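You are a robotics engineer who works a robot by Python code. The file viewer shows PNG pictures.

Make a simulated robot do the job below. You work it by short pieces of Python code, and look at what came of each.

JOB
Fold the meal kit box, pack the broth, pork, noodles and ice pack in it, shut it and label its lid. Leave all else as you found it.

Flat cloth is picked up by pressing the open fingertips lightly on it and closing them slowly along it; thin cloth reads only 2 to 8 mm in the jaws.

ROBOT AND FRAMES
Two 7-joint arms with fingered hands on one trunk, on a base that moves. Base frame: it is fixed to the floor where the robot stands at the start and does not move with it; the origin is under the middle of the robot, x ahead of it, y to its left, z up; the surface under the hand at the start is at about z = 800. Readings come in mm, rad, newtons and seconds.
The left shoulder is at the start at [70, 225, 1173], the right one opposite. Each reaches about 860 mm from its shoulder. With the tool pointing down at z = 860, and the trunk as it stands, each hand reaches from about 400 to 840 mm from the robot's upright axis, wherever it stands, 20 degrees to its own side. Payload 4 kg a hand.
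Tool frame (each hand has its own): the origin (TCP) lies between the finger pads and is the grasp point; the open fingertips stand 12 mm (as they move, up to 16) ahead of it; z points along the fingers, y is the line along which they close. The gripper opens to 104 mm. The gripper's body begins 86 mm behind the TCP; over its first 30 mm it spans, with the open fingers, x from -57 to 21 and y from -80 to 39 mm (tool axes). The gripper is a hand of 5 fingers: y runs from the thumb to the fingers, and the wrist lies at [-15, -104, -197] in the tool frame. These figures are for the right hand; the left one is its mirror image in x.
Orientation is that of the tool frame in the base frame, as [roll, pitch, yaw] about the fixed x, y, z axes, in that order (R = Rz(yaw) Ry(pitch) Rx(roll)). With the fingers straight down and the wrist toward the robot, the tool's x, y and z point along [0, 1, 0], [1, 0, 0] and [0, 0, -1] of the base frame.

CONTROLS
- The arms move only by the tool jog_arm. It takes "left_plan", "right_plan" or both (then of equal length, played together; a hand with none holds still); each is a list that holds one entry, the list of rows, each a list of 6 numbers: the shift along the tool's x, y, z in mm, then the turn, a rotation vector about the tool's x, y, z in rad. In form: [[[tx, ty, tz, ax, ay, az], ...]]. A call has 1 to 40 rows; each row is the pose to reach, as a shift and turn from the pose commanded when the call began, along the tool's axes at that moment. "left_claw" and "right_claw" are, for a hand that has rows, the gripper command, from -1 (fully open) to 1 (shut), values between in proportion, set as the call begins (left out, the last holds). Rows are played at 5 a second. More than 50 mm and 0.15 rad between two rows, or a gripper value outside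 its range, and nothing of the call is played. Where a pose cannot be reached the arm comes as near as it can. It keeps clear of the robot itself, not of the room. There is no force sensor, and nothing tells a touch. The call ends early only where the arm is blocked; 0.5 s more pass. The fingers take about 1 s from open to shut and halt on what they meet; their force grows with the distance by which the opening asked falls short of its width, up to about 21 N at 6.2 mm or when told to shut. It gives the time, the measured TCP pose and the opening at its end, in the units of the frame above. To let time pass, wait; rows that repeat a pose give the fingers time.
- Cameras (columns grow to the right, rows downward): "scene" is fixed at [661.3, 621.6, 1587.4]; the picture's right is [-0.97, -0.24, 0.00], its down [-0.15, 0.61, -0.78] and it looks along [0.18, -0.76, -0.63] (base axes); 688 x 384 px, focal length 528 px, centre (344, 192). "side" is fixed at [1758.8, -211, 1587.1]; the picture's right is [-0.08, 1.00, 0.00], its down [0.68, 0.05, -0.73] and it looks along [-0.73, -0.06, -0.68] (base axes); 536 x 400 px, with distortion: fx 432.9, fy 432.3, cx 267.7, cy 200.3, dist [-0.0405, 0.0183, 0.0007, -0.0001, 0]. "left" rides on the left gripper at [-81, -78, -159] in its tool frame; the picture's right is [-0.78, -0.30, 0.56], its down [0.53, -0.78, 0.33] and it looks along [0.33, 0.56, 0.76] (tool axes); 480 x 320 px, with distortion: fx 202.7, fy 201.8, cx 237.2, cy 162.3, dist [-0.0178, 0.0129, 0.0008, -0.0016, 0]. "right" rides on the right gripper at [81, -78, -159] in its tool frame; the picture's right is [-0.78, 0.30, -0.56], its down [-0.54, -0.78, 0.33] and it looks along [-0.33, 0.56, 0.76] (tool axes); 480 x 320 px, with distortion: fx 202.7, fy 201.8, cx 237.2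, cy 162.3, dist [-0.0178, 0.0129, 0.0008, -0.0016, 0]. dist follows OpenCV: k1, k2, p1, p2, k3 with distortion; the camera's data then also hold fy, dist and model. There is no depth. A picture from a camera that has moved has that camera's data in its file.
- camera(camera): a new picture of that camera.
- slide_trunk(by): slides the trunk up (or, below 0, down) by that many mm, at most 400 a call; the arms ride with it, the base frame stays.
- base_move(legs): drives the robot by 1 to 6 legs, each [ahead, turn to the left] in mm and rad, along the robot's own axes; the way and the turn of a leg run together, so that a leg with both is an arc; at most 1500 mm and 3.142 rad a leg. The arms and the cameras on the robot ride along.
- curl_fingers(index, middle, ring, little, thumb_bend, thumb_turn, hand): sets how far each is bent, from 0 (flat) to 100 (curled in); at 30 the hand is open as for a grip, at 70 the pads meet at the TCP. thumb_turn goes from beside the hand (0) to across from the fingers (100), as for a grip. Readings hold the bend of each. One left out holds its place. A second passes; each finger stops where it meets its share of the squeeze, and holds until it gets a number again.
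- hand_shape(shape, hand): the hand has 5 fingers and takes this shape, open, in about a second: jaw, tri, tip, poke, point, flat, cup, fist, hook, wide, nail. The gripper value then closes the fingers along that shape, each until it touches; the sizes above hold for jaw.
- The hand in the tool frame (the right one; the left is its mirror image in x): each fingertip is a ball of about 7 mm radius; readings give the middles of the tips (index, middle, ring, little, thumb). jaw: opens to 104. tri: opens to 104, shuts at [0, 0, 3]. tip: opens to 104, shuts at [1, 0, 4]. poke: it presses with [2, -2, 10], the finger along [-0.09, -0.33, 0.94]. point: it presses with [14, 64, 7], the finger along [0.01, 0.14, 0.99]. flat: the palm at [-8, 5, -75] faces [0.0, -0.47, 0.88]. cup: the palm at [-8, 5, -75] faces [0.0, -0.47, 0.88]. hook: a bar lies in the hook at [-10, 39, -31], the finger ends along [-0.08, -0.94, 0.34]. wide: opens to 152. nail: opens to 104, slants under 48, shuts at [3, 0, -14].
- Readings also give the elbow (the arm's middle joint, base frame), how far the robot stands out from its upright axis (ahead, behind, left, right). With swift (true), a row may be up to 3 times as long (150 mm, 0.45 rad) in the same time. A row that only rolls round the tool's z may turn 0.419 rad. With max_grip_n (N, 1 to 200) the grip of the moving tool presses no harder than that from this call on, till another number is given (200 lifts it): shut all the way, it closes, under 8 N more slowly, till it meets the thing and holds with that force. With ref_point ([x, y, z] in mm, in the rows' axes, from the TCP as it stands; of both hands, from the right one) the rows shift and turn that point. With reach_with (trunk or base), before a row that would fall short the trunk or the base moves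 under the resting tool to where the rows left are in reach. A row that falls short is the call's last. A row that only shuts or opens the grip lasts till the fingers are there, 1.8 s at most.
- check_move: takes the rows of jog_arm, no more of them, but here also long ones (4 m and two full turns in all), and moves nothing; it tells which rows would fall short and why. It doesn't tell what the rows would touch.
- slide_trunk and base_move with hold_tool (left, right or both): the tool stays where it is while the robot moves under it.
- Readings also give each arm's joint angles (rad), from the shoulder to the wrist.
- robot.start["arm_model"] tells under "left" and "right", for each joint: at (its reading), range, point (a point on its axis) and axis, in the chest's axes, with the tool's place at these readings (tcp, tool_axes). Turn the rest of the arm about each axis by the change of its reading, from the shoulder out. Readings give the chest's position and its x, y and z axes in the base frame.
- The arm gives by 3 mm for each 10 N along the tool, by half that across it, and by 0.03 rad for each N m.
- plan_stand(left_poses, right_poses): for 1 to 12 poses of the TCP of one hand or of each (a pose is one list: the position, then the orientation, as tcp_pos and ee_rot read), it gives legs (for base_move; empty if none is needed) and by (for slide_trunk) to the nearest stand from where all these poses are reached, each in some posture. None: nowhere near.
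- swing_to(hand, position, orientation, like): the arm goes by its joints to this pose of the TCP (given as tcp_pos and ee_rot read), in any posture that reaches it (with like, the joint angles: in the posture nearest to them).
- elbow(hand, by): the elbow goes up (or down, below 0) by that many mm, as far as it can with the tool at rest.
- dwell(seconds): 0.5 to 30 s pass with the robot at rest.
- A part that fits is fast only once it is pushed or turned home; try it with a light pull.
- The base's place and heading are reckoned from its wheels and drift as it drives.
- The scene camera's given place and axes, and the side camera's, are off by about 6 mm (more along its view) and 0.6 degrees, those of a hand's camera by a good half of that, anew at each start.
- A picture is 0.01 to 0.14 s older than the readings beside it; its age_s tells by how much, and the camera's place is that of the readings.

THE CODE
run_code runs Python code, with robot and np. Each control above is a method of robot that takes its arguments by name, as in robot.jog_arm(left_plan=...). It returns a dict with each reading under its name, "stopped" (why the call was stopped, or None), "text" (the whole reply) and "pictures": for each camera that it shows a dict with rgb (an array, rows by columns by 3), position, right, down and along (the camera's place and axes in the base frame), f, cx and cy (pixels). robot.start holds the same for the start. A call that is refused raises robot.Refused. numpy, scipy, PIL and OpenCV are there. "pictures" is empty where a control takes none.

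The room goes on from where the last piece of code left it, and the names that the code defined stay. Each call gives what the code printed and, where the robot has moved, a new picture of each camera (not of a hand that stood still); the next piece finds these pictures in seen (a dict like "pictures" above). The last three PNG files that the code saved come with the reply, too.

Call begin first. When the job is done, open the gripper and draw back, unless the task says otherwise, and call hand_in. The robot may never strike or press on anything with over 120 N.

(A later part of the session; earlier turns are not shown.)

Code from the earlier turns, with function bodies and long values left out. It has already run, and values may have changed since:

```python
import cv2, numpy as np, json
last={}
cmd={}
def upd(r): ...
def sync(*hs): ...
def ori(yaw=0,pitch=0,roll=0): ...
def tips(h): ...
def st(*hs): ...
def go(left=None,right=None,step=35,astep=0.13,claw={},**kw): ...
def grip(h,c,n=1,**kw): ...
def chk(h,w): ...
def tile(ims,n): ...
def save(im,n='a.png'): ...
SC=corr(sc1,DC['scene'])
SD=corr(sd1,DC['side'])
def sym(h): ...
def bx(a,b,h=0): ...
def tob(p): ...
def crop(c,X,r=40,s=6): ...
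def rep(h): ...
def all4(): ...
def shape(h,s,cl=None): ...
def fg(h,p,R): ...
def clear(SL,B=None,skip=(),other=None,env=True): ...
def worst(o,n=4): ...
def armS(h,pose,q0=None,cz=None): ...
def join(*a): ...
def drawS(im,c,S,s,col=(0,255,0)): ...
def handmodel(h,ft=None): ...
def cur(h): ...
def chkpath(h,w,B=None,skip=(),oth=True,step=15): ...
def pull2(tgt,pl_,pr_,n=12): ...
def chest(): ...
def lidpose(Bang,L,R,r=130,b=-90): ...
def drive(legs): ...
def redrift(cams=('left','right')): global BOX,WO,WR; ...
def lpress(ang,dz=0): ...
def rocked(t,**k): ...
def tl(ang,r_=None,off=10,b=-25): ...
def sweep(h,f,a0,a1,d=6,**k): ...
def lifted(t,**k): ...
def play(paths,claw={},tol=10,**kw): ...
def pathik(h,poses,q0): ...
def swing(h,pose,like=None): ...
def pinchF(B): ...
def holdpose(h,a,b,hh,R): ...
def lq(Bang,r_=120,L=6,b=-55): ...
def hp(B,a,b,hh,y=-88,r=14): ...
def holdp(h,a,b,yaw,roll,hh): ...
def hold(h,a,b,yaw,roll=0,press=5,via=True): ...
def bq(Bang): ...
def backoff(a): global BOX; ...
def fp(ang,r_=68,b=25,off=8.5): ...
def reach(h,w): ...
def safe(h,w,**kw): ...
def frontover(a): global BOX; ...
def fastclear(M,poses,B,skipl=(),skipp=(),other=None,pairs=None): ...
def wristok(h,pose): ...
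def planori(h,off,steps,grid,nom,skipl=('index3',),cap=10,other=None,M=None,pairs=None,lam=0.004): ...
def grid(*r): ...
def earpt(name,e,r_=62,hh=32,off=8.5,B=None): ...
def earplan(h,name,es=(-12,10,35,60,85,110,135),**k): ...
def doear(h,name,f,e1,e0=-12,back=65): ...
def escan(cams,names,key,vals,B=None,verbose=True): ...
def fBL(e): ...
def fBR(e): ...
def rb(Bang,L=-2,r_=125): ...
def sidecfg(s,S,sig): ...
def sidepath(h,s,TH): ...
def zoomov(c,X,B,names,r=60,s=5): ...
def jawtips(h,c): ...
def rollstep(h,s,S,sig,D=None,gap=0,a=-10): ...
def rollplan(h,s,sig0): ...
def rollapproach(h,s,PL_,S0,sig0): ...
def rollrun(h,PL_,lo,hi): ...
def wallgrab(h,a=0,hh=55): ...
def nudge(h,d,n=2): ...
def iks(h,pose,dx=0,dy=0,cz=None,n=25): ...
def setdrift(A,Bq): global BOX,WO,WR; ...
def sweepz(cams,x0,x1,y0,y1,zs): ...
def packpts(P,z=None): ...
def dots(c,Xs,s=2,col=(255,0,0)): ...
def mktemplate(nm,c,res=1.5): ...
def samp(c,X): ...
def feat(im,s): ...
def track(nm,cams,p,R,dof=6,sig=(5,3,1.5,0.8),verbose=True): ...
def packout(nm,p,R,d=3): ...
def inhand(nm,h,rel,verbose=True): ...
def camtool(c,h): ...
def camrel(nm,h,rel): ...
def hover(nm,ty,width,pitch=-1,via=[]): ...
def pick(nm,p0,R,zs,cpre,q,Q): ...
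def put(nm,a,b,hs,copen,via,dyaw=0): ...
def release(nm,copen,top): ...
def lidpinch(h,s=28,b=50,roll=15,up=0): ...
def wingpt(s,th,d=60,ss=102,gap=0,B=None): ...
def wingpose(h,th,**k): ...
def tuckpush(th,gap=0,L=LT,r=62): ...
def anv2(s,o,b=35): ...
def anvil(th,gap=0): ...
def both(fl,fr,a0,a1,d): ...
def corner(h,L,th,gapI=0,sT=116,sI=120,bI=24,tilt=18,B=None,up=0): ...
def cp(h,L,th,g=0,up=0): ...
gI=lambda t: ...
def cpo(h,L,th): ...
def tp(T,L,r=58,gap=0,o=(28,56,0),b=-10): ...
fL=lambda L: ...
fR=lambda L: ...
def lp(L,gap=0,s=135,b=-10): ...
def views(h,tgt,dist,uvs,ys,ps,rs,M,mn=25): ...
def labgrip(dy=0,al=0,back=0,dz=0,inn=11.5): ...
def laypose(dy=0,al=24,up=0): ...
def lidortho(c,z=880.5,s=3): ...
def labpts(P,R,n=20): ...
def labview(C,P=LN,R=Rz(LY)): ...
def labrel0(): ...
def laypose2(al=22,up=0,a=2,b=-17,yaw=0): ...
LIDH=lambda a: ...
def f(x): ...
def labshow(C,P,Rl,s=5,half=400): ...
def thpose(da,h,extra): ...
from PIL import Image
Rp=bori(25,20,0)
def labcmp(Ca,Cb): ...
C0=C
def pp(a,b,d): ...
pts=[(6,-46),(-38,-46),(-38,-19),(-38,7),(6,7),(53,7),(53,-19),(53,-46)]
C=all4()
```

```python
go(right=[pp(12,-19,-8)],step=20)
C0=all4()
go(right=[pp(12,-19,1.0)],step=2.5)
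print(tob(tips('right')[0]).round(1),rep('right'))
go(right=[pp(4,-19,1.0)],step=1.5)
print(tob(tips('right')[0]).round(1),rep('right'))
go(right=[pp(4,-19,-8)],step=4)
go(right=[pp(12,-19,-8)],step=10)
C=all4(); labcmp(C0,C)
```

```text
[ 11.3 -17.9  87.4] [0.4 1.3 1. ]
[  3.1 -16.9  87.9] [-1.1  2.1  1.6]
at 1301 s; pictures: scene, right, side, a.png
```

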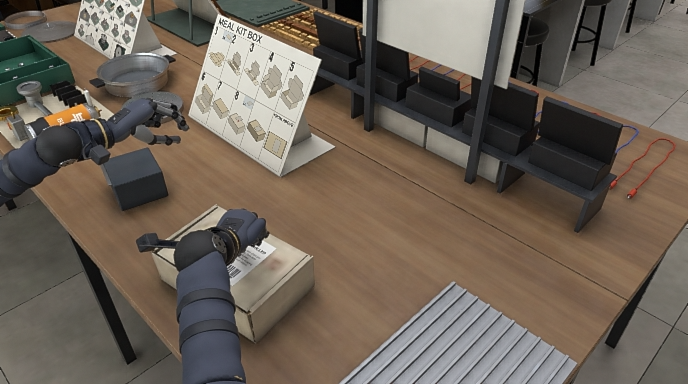

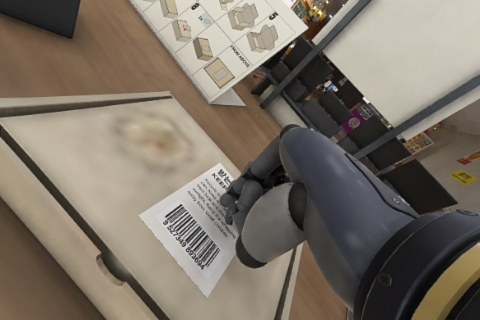

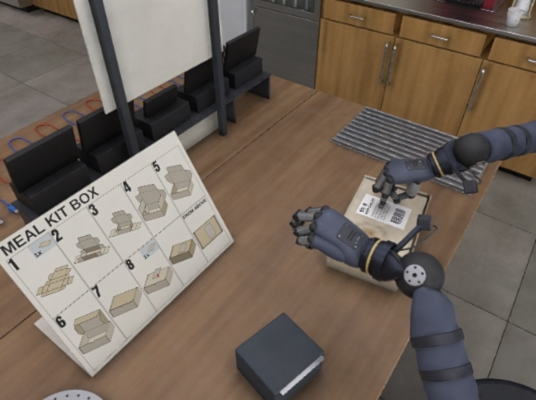

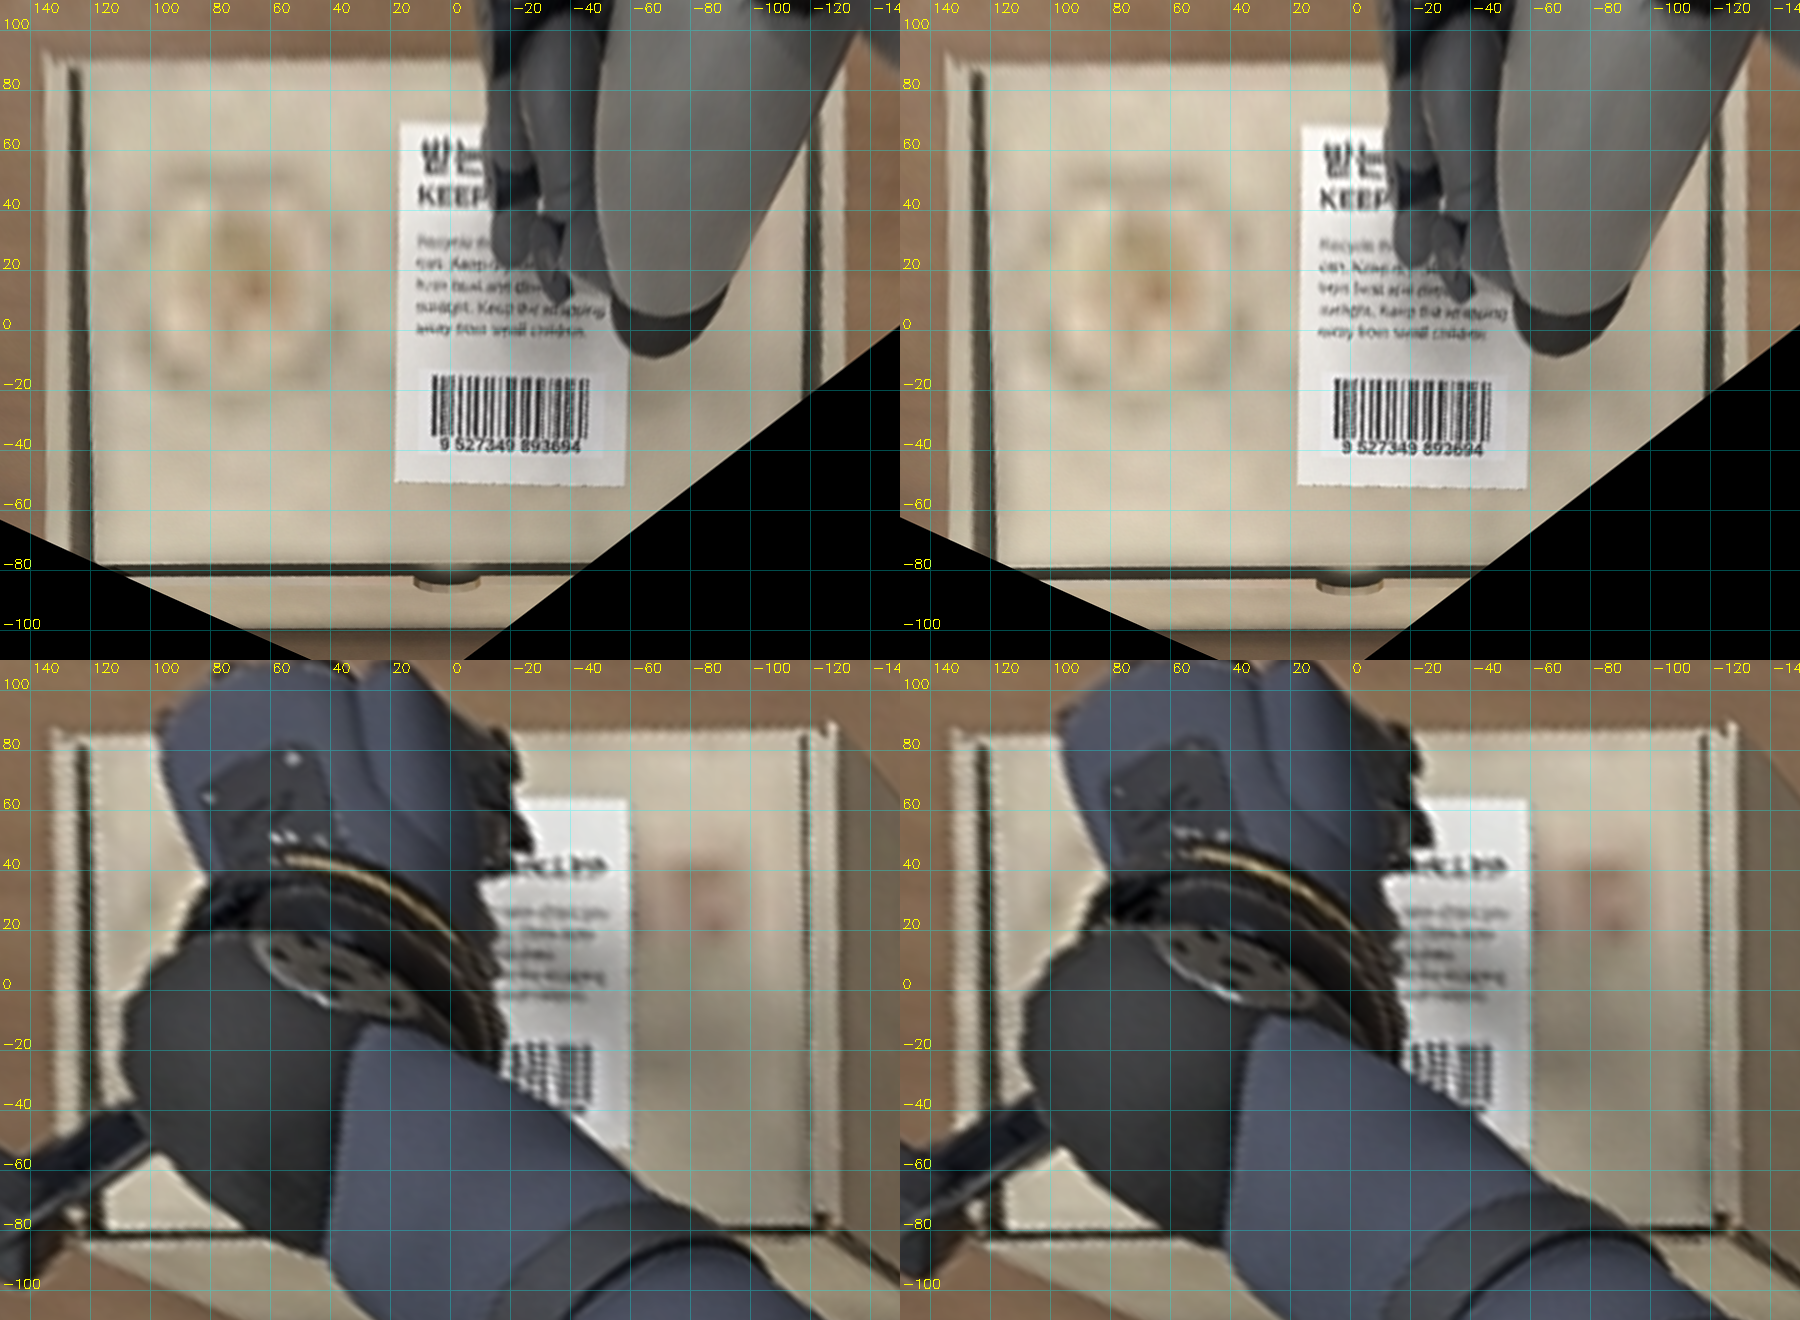

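```python
wr=[pp(12,-19,-60),(np.array([590,-210,1020.]),ori(30,25,10))]
reach('right',wr); go(right=wr,step=25)
shape('right','jaw',-1); shape('left','jaw',-1)
upd(robot.dwell(seconds=10))
C=all4()
def big(c,s): return cv2.resize(c['rgb'],None,fx=s,fy=s,interpolation=cv2.INTER_CUBIC)
Image.fromarray(np.vstack([big(SC,2),big(C[0],2)])).save('o1.png')
Image.fromarray(np.hstack([big(SD,1.7),big(C[1],1.7)])).save('o2.png')
print(st())
```

```text
left p [ 612.8  268.4 1009.1] ori [ 11.4  45.6 -13.9] err [ 2.8 -1.6 -0.9] [ 0.1  0.2 -0.2] w 98.1 q [ 0.36  0.64 -0.36  2.12 -0.1  -0.94  0.95]
right p [ 590.9 -210.8 1021.4] ori [30.1 25.2 10.1] err [ 0.9 -0.8  1.4] [ 0.2 -0.1  0.2] w 100.3 q [ 1.11  1.15 -1.03  1.75  1.66 -0.64 -0.1 ]
None
at 1318 s; pictures: scene, right, left, side, o1.png, o2.png
```

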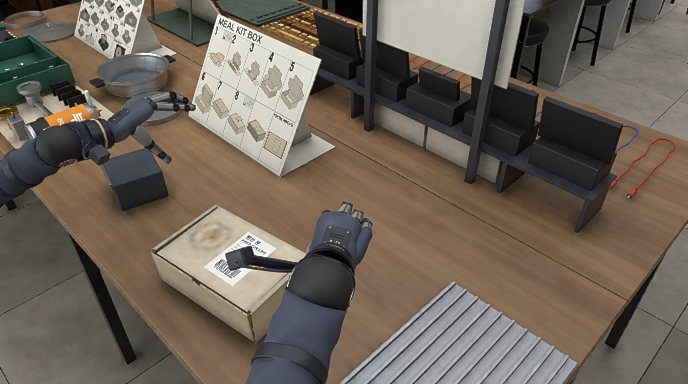

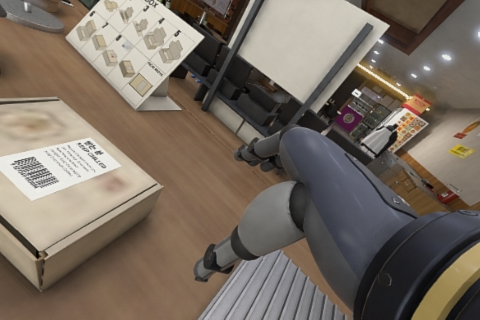

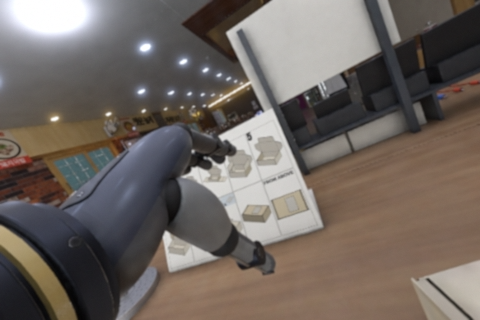

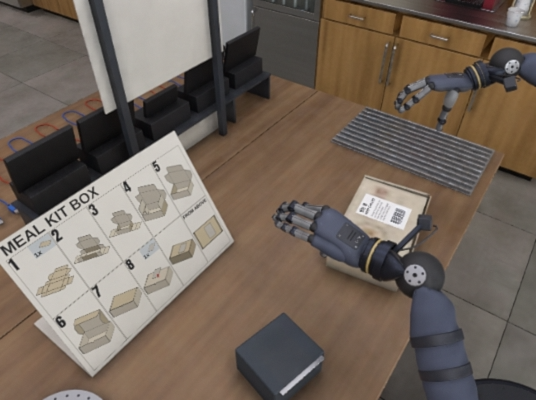

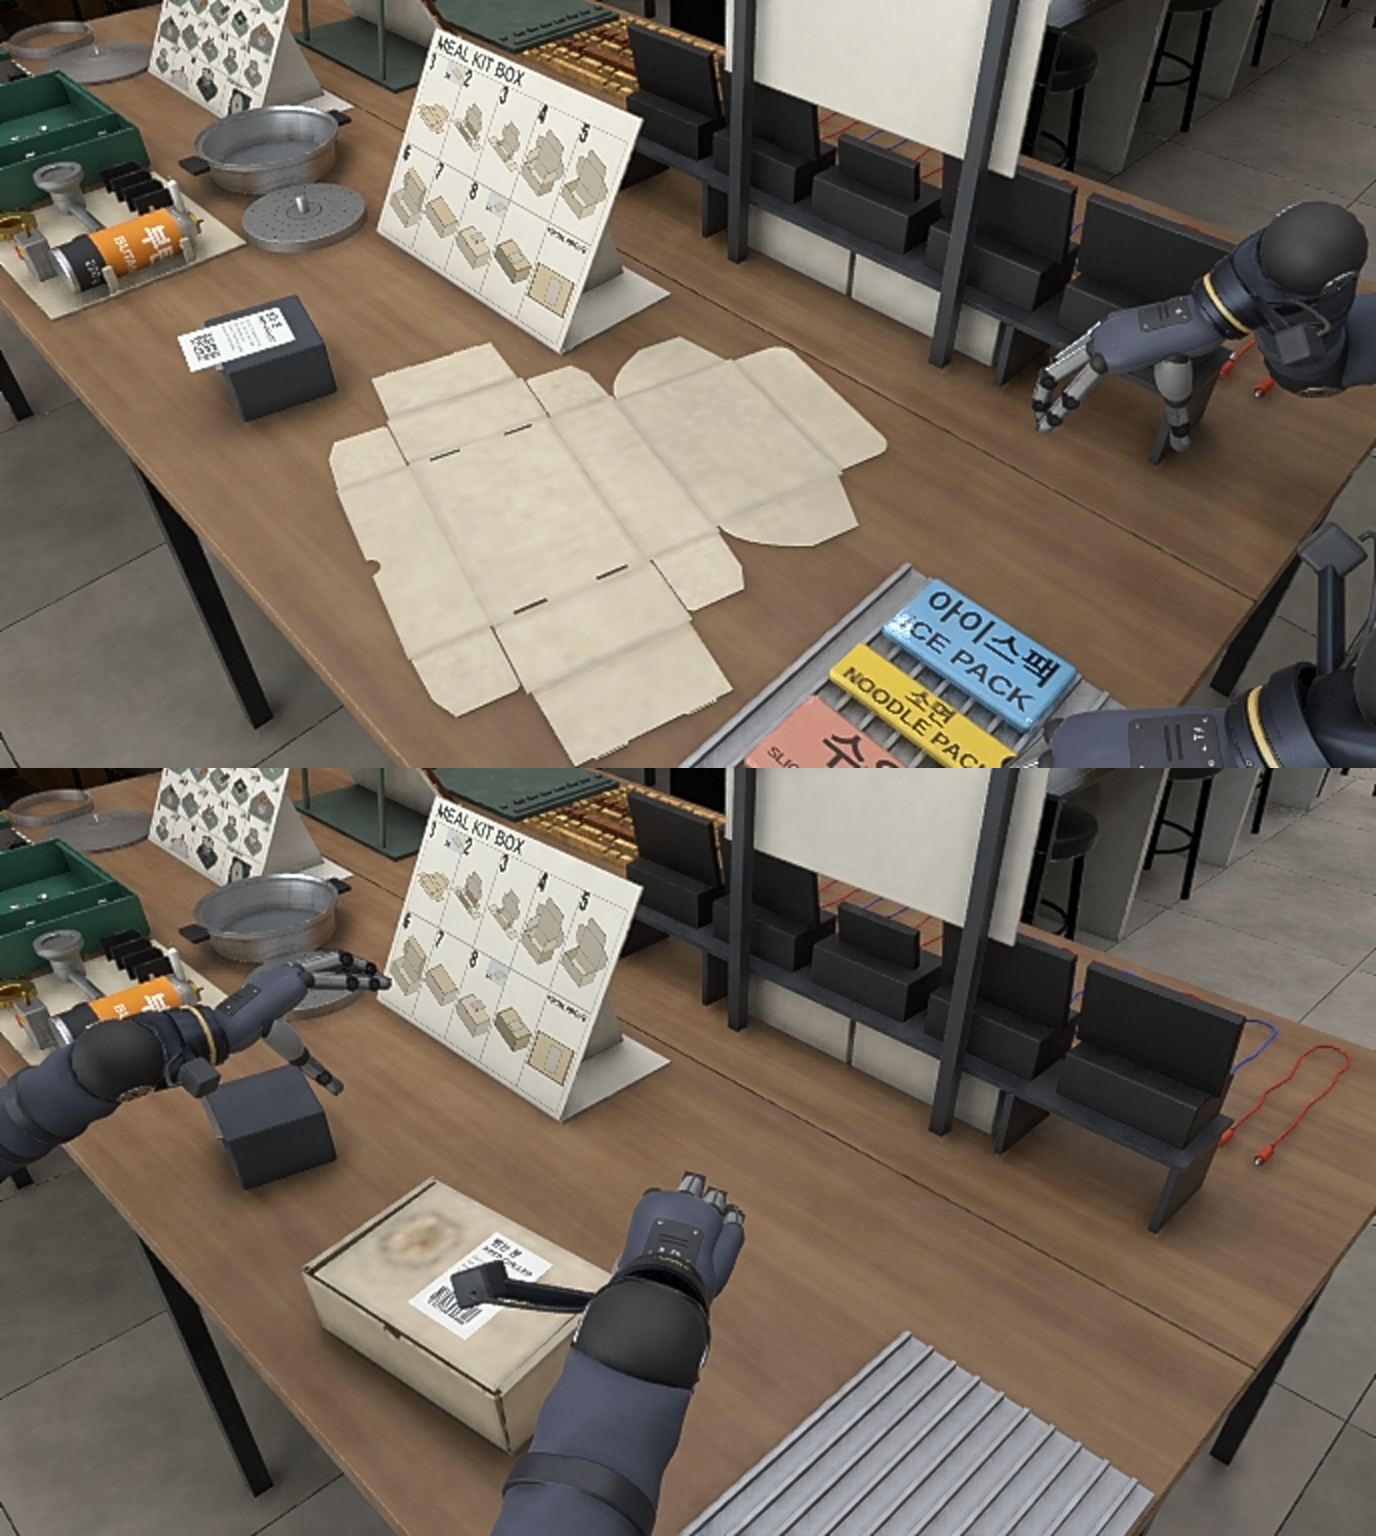

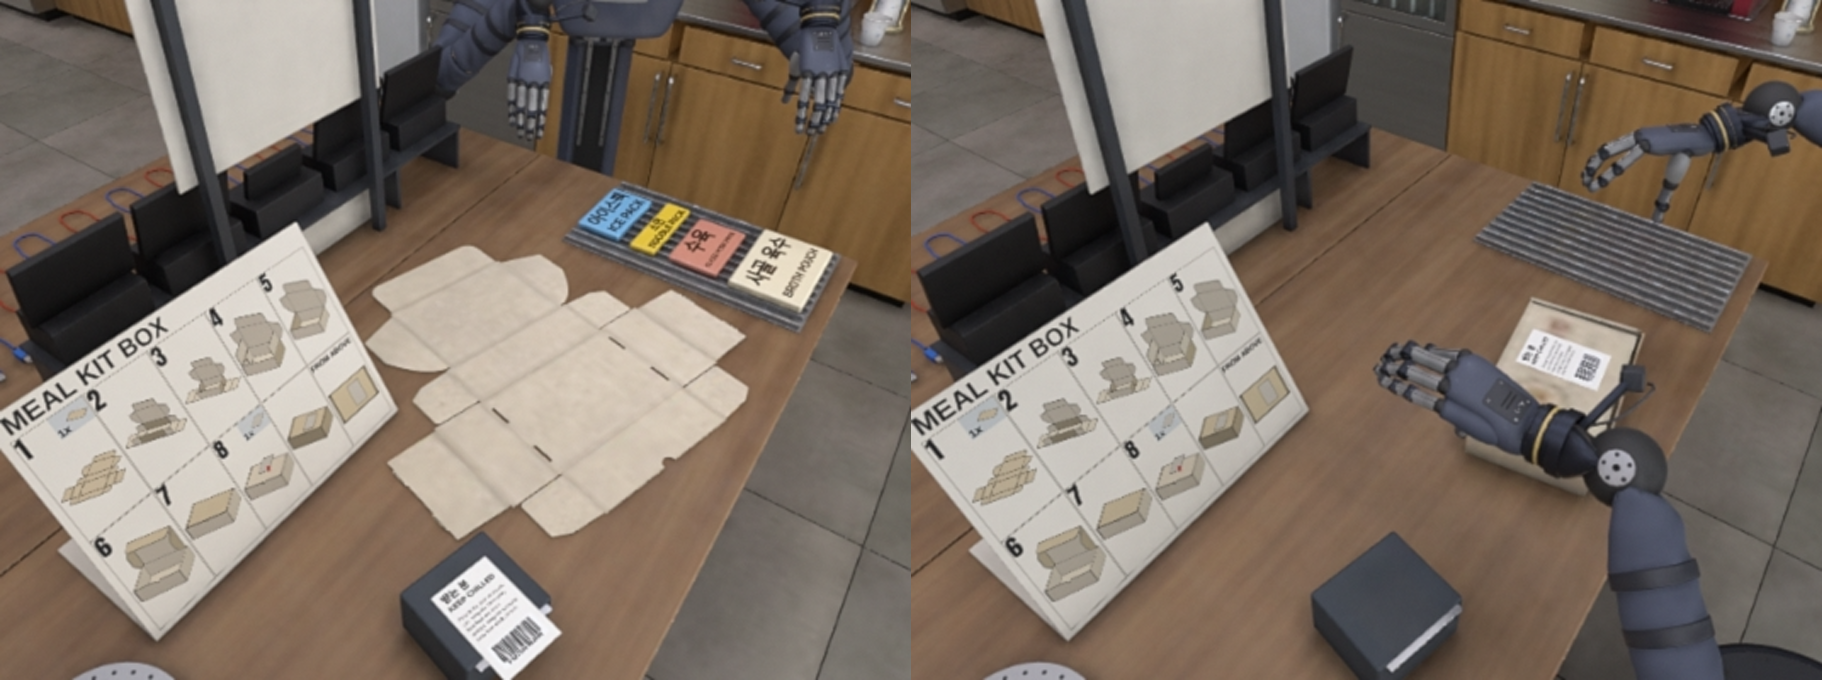

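```python
r=robot.slide_trunk(by=130); print(r['stopped']); upd(r); sync('left','right')
for h,d in (('left',[-10,110,0]),('right',[-40,-110,0])):
    p,Rh=cmd[h]; w=[(p+np.array(d,float),Rh)]
    t=chk(h,w); print(h,t[:120])
    if t.startswith('every row is in reach'): go(**{h:w},step=25)
upd(robot.dwell(seconds=10))
C=all4(); st()
save(tile([crop(C[0],bx(0,0,50),95,5),crop(C[1],bx(0,0,50),95,5)],2))
Image.fromarray(lidortho(C[0])).save('o1.png')
```

```text
None
left every row is in reach
left fingertips at the last pose, as now bent (base frame): [[1335.0, -273.0, 1180.0], [1349.0, -2
right every row is in reach
right fingertips at the last pose, as now bent (base frame): [[787.0, 117.0, 1172.0], [770.0, 111.
left p [ 602.   379.4 1141. ] ori [ 11.5  45.6 -14. ] err [-1.7  0.4  2.5] [-0.1  0.1  0. ] w 98.1 q [ 0.16  0.93 -0.13  2.07  0.11 -0.68  1.02]
right p [ 547.7 -320.4 1152.5] ori [30.1 25.2 10.1] err [-3.4 -0.4  1.9] [-0.  -0.1 -0.1] w 100.3 q [ 0.92  1.38 -0.87  1.68  2.12 -0.7  -0.57]
at 1333 s; pictures: scene, right, left, side, a.png, o1.png
```

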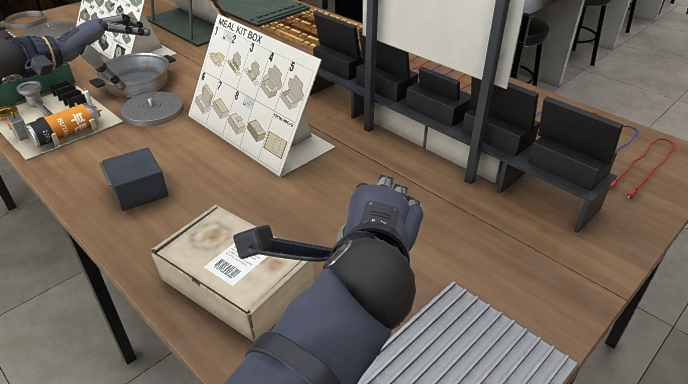

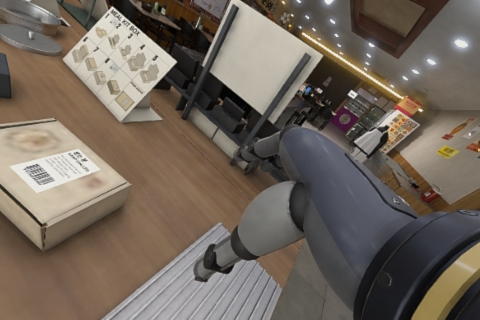

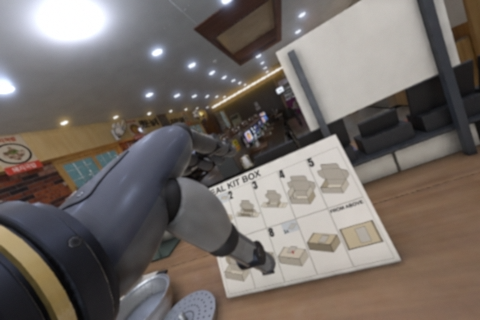

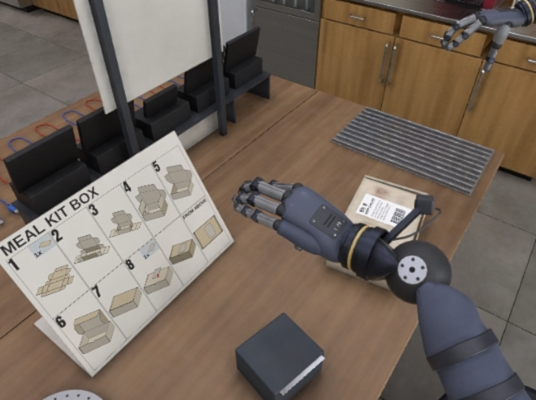

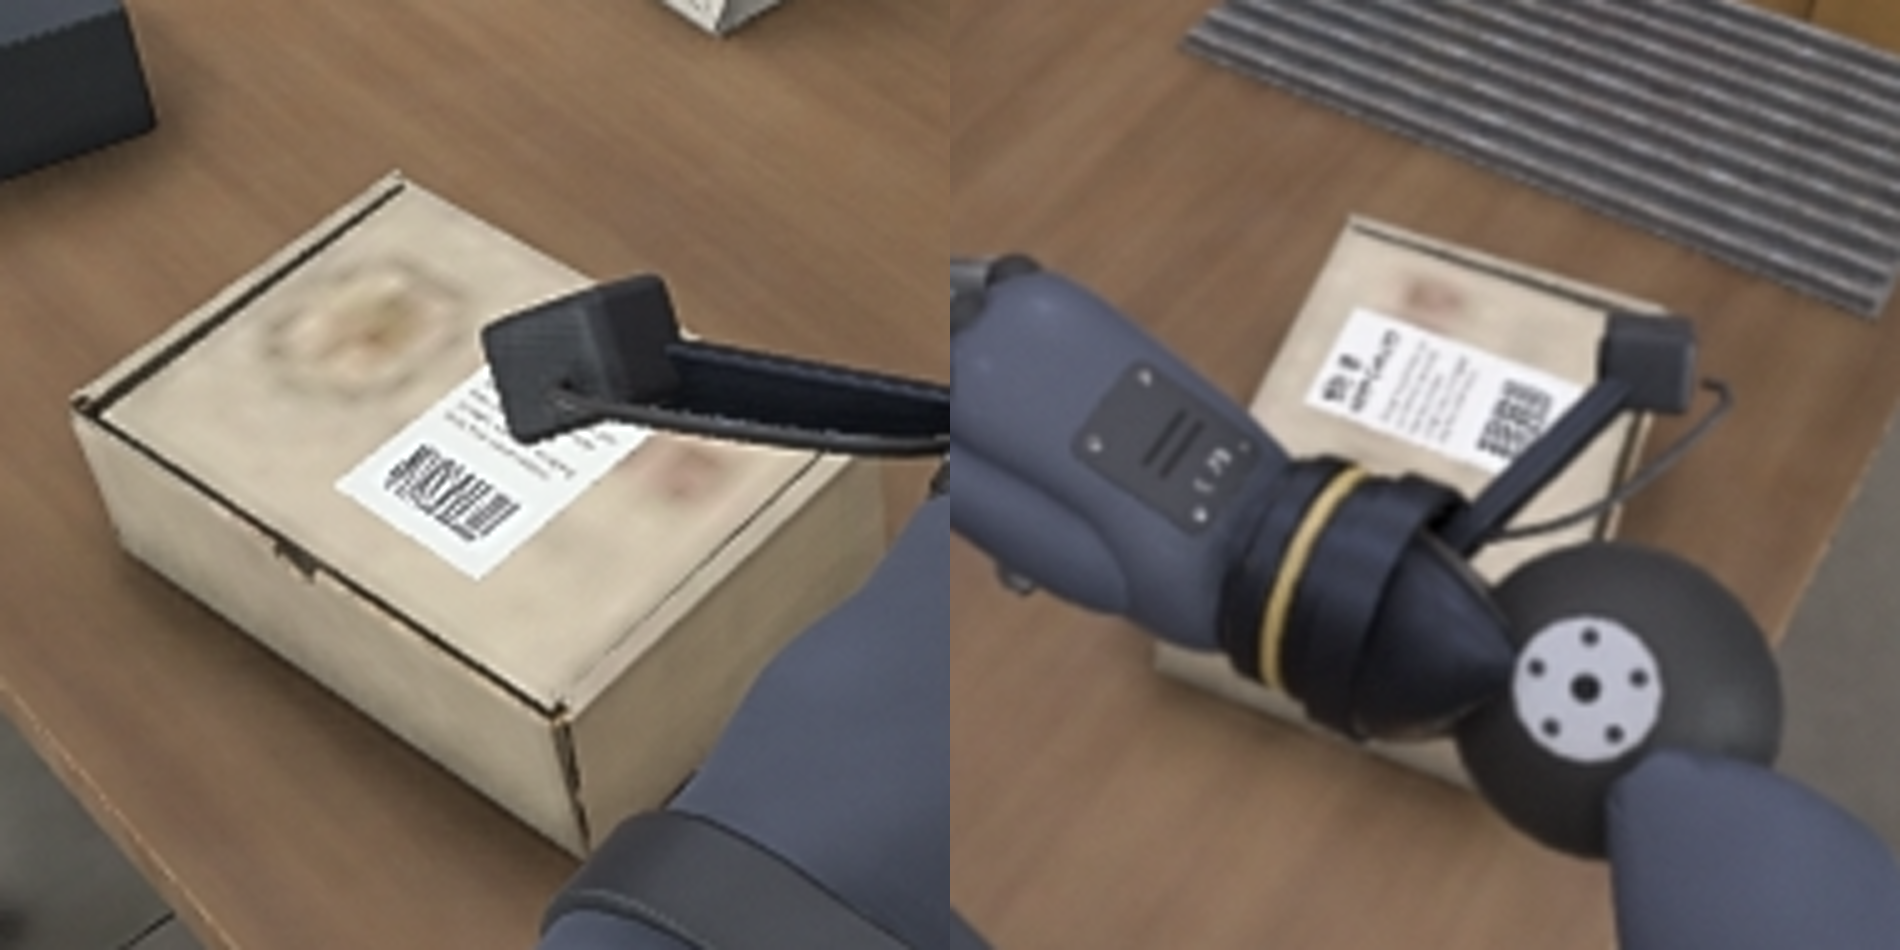

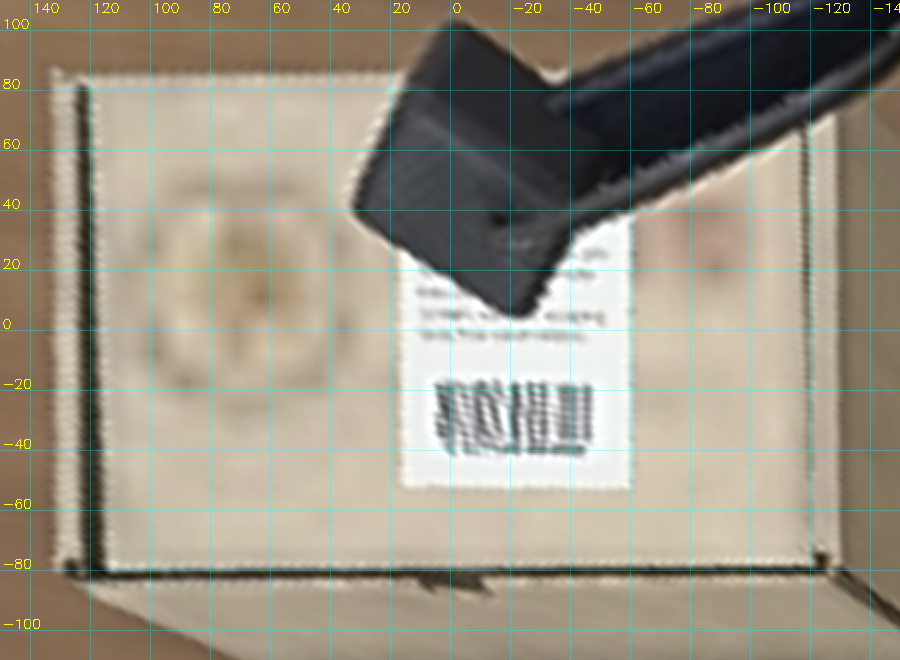

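Request:
hand_in()

```text
Handed in.
```

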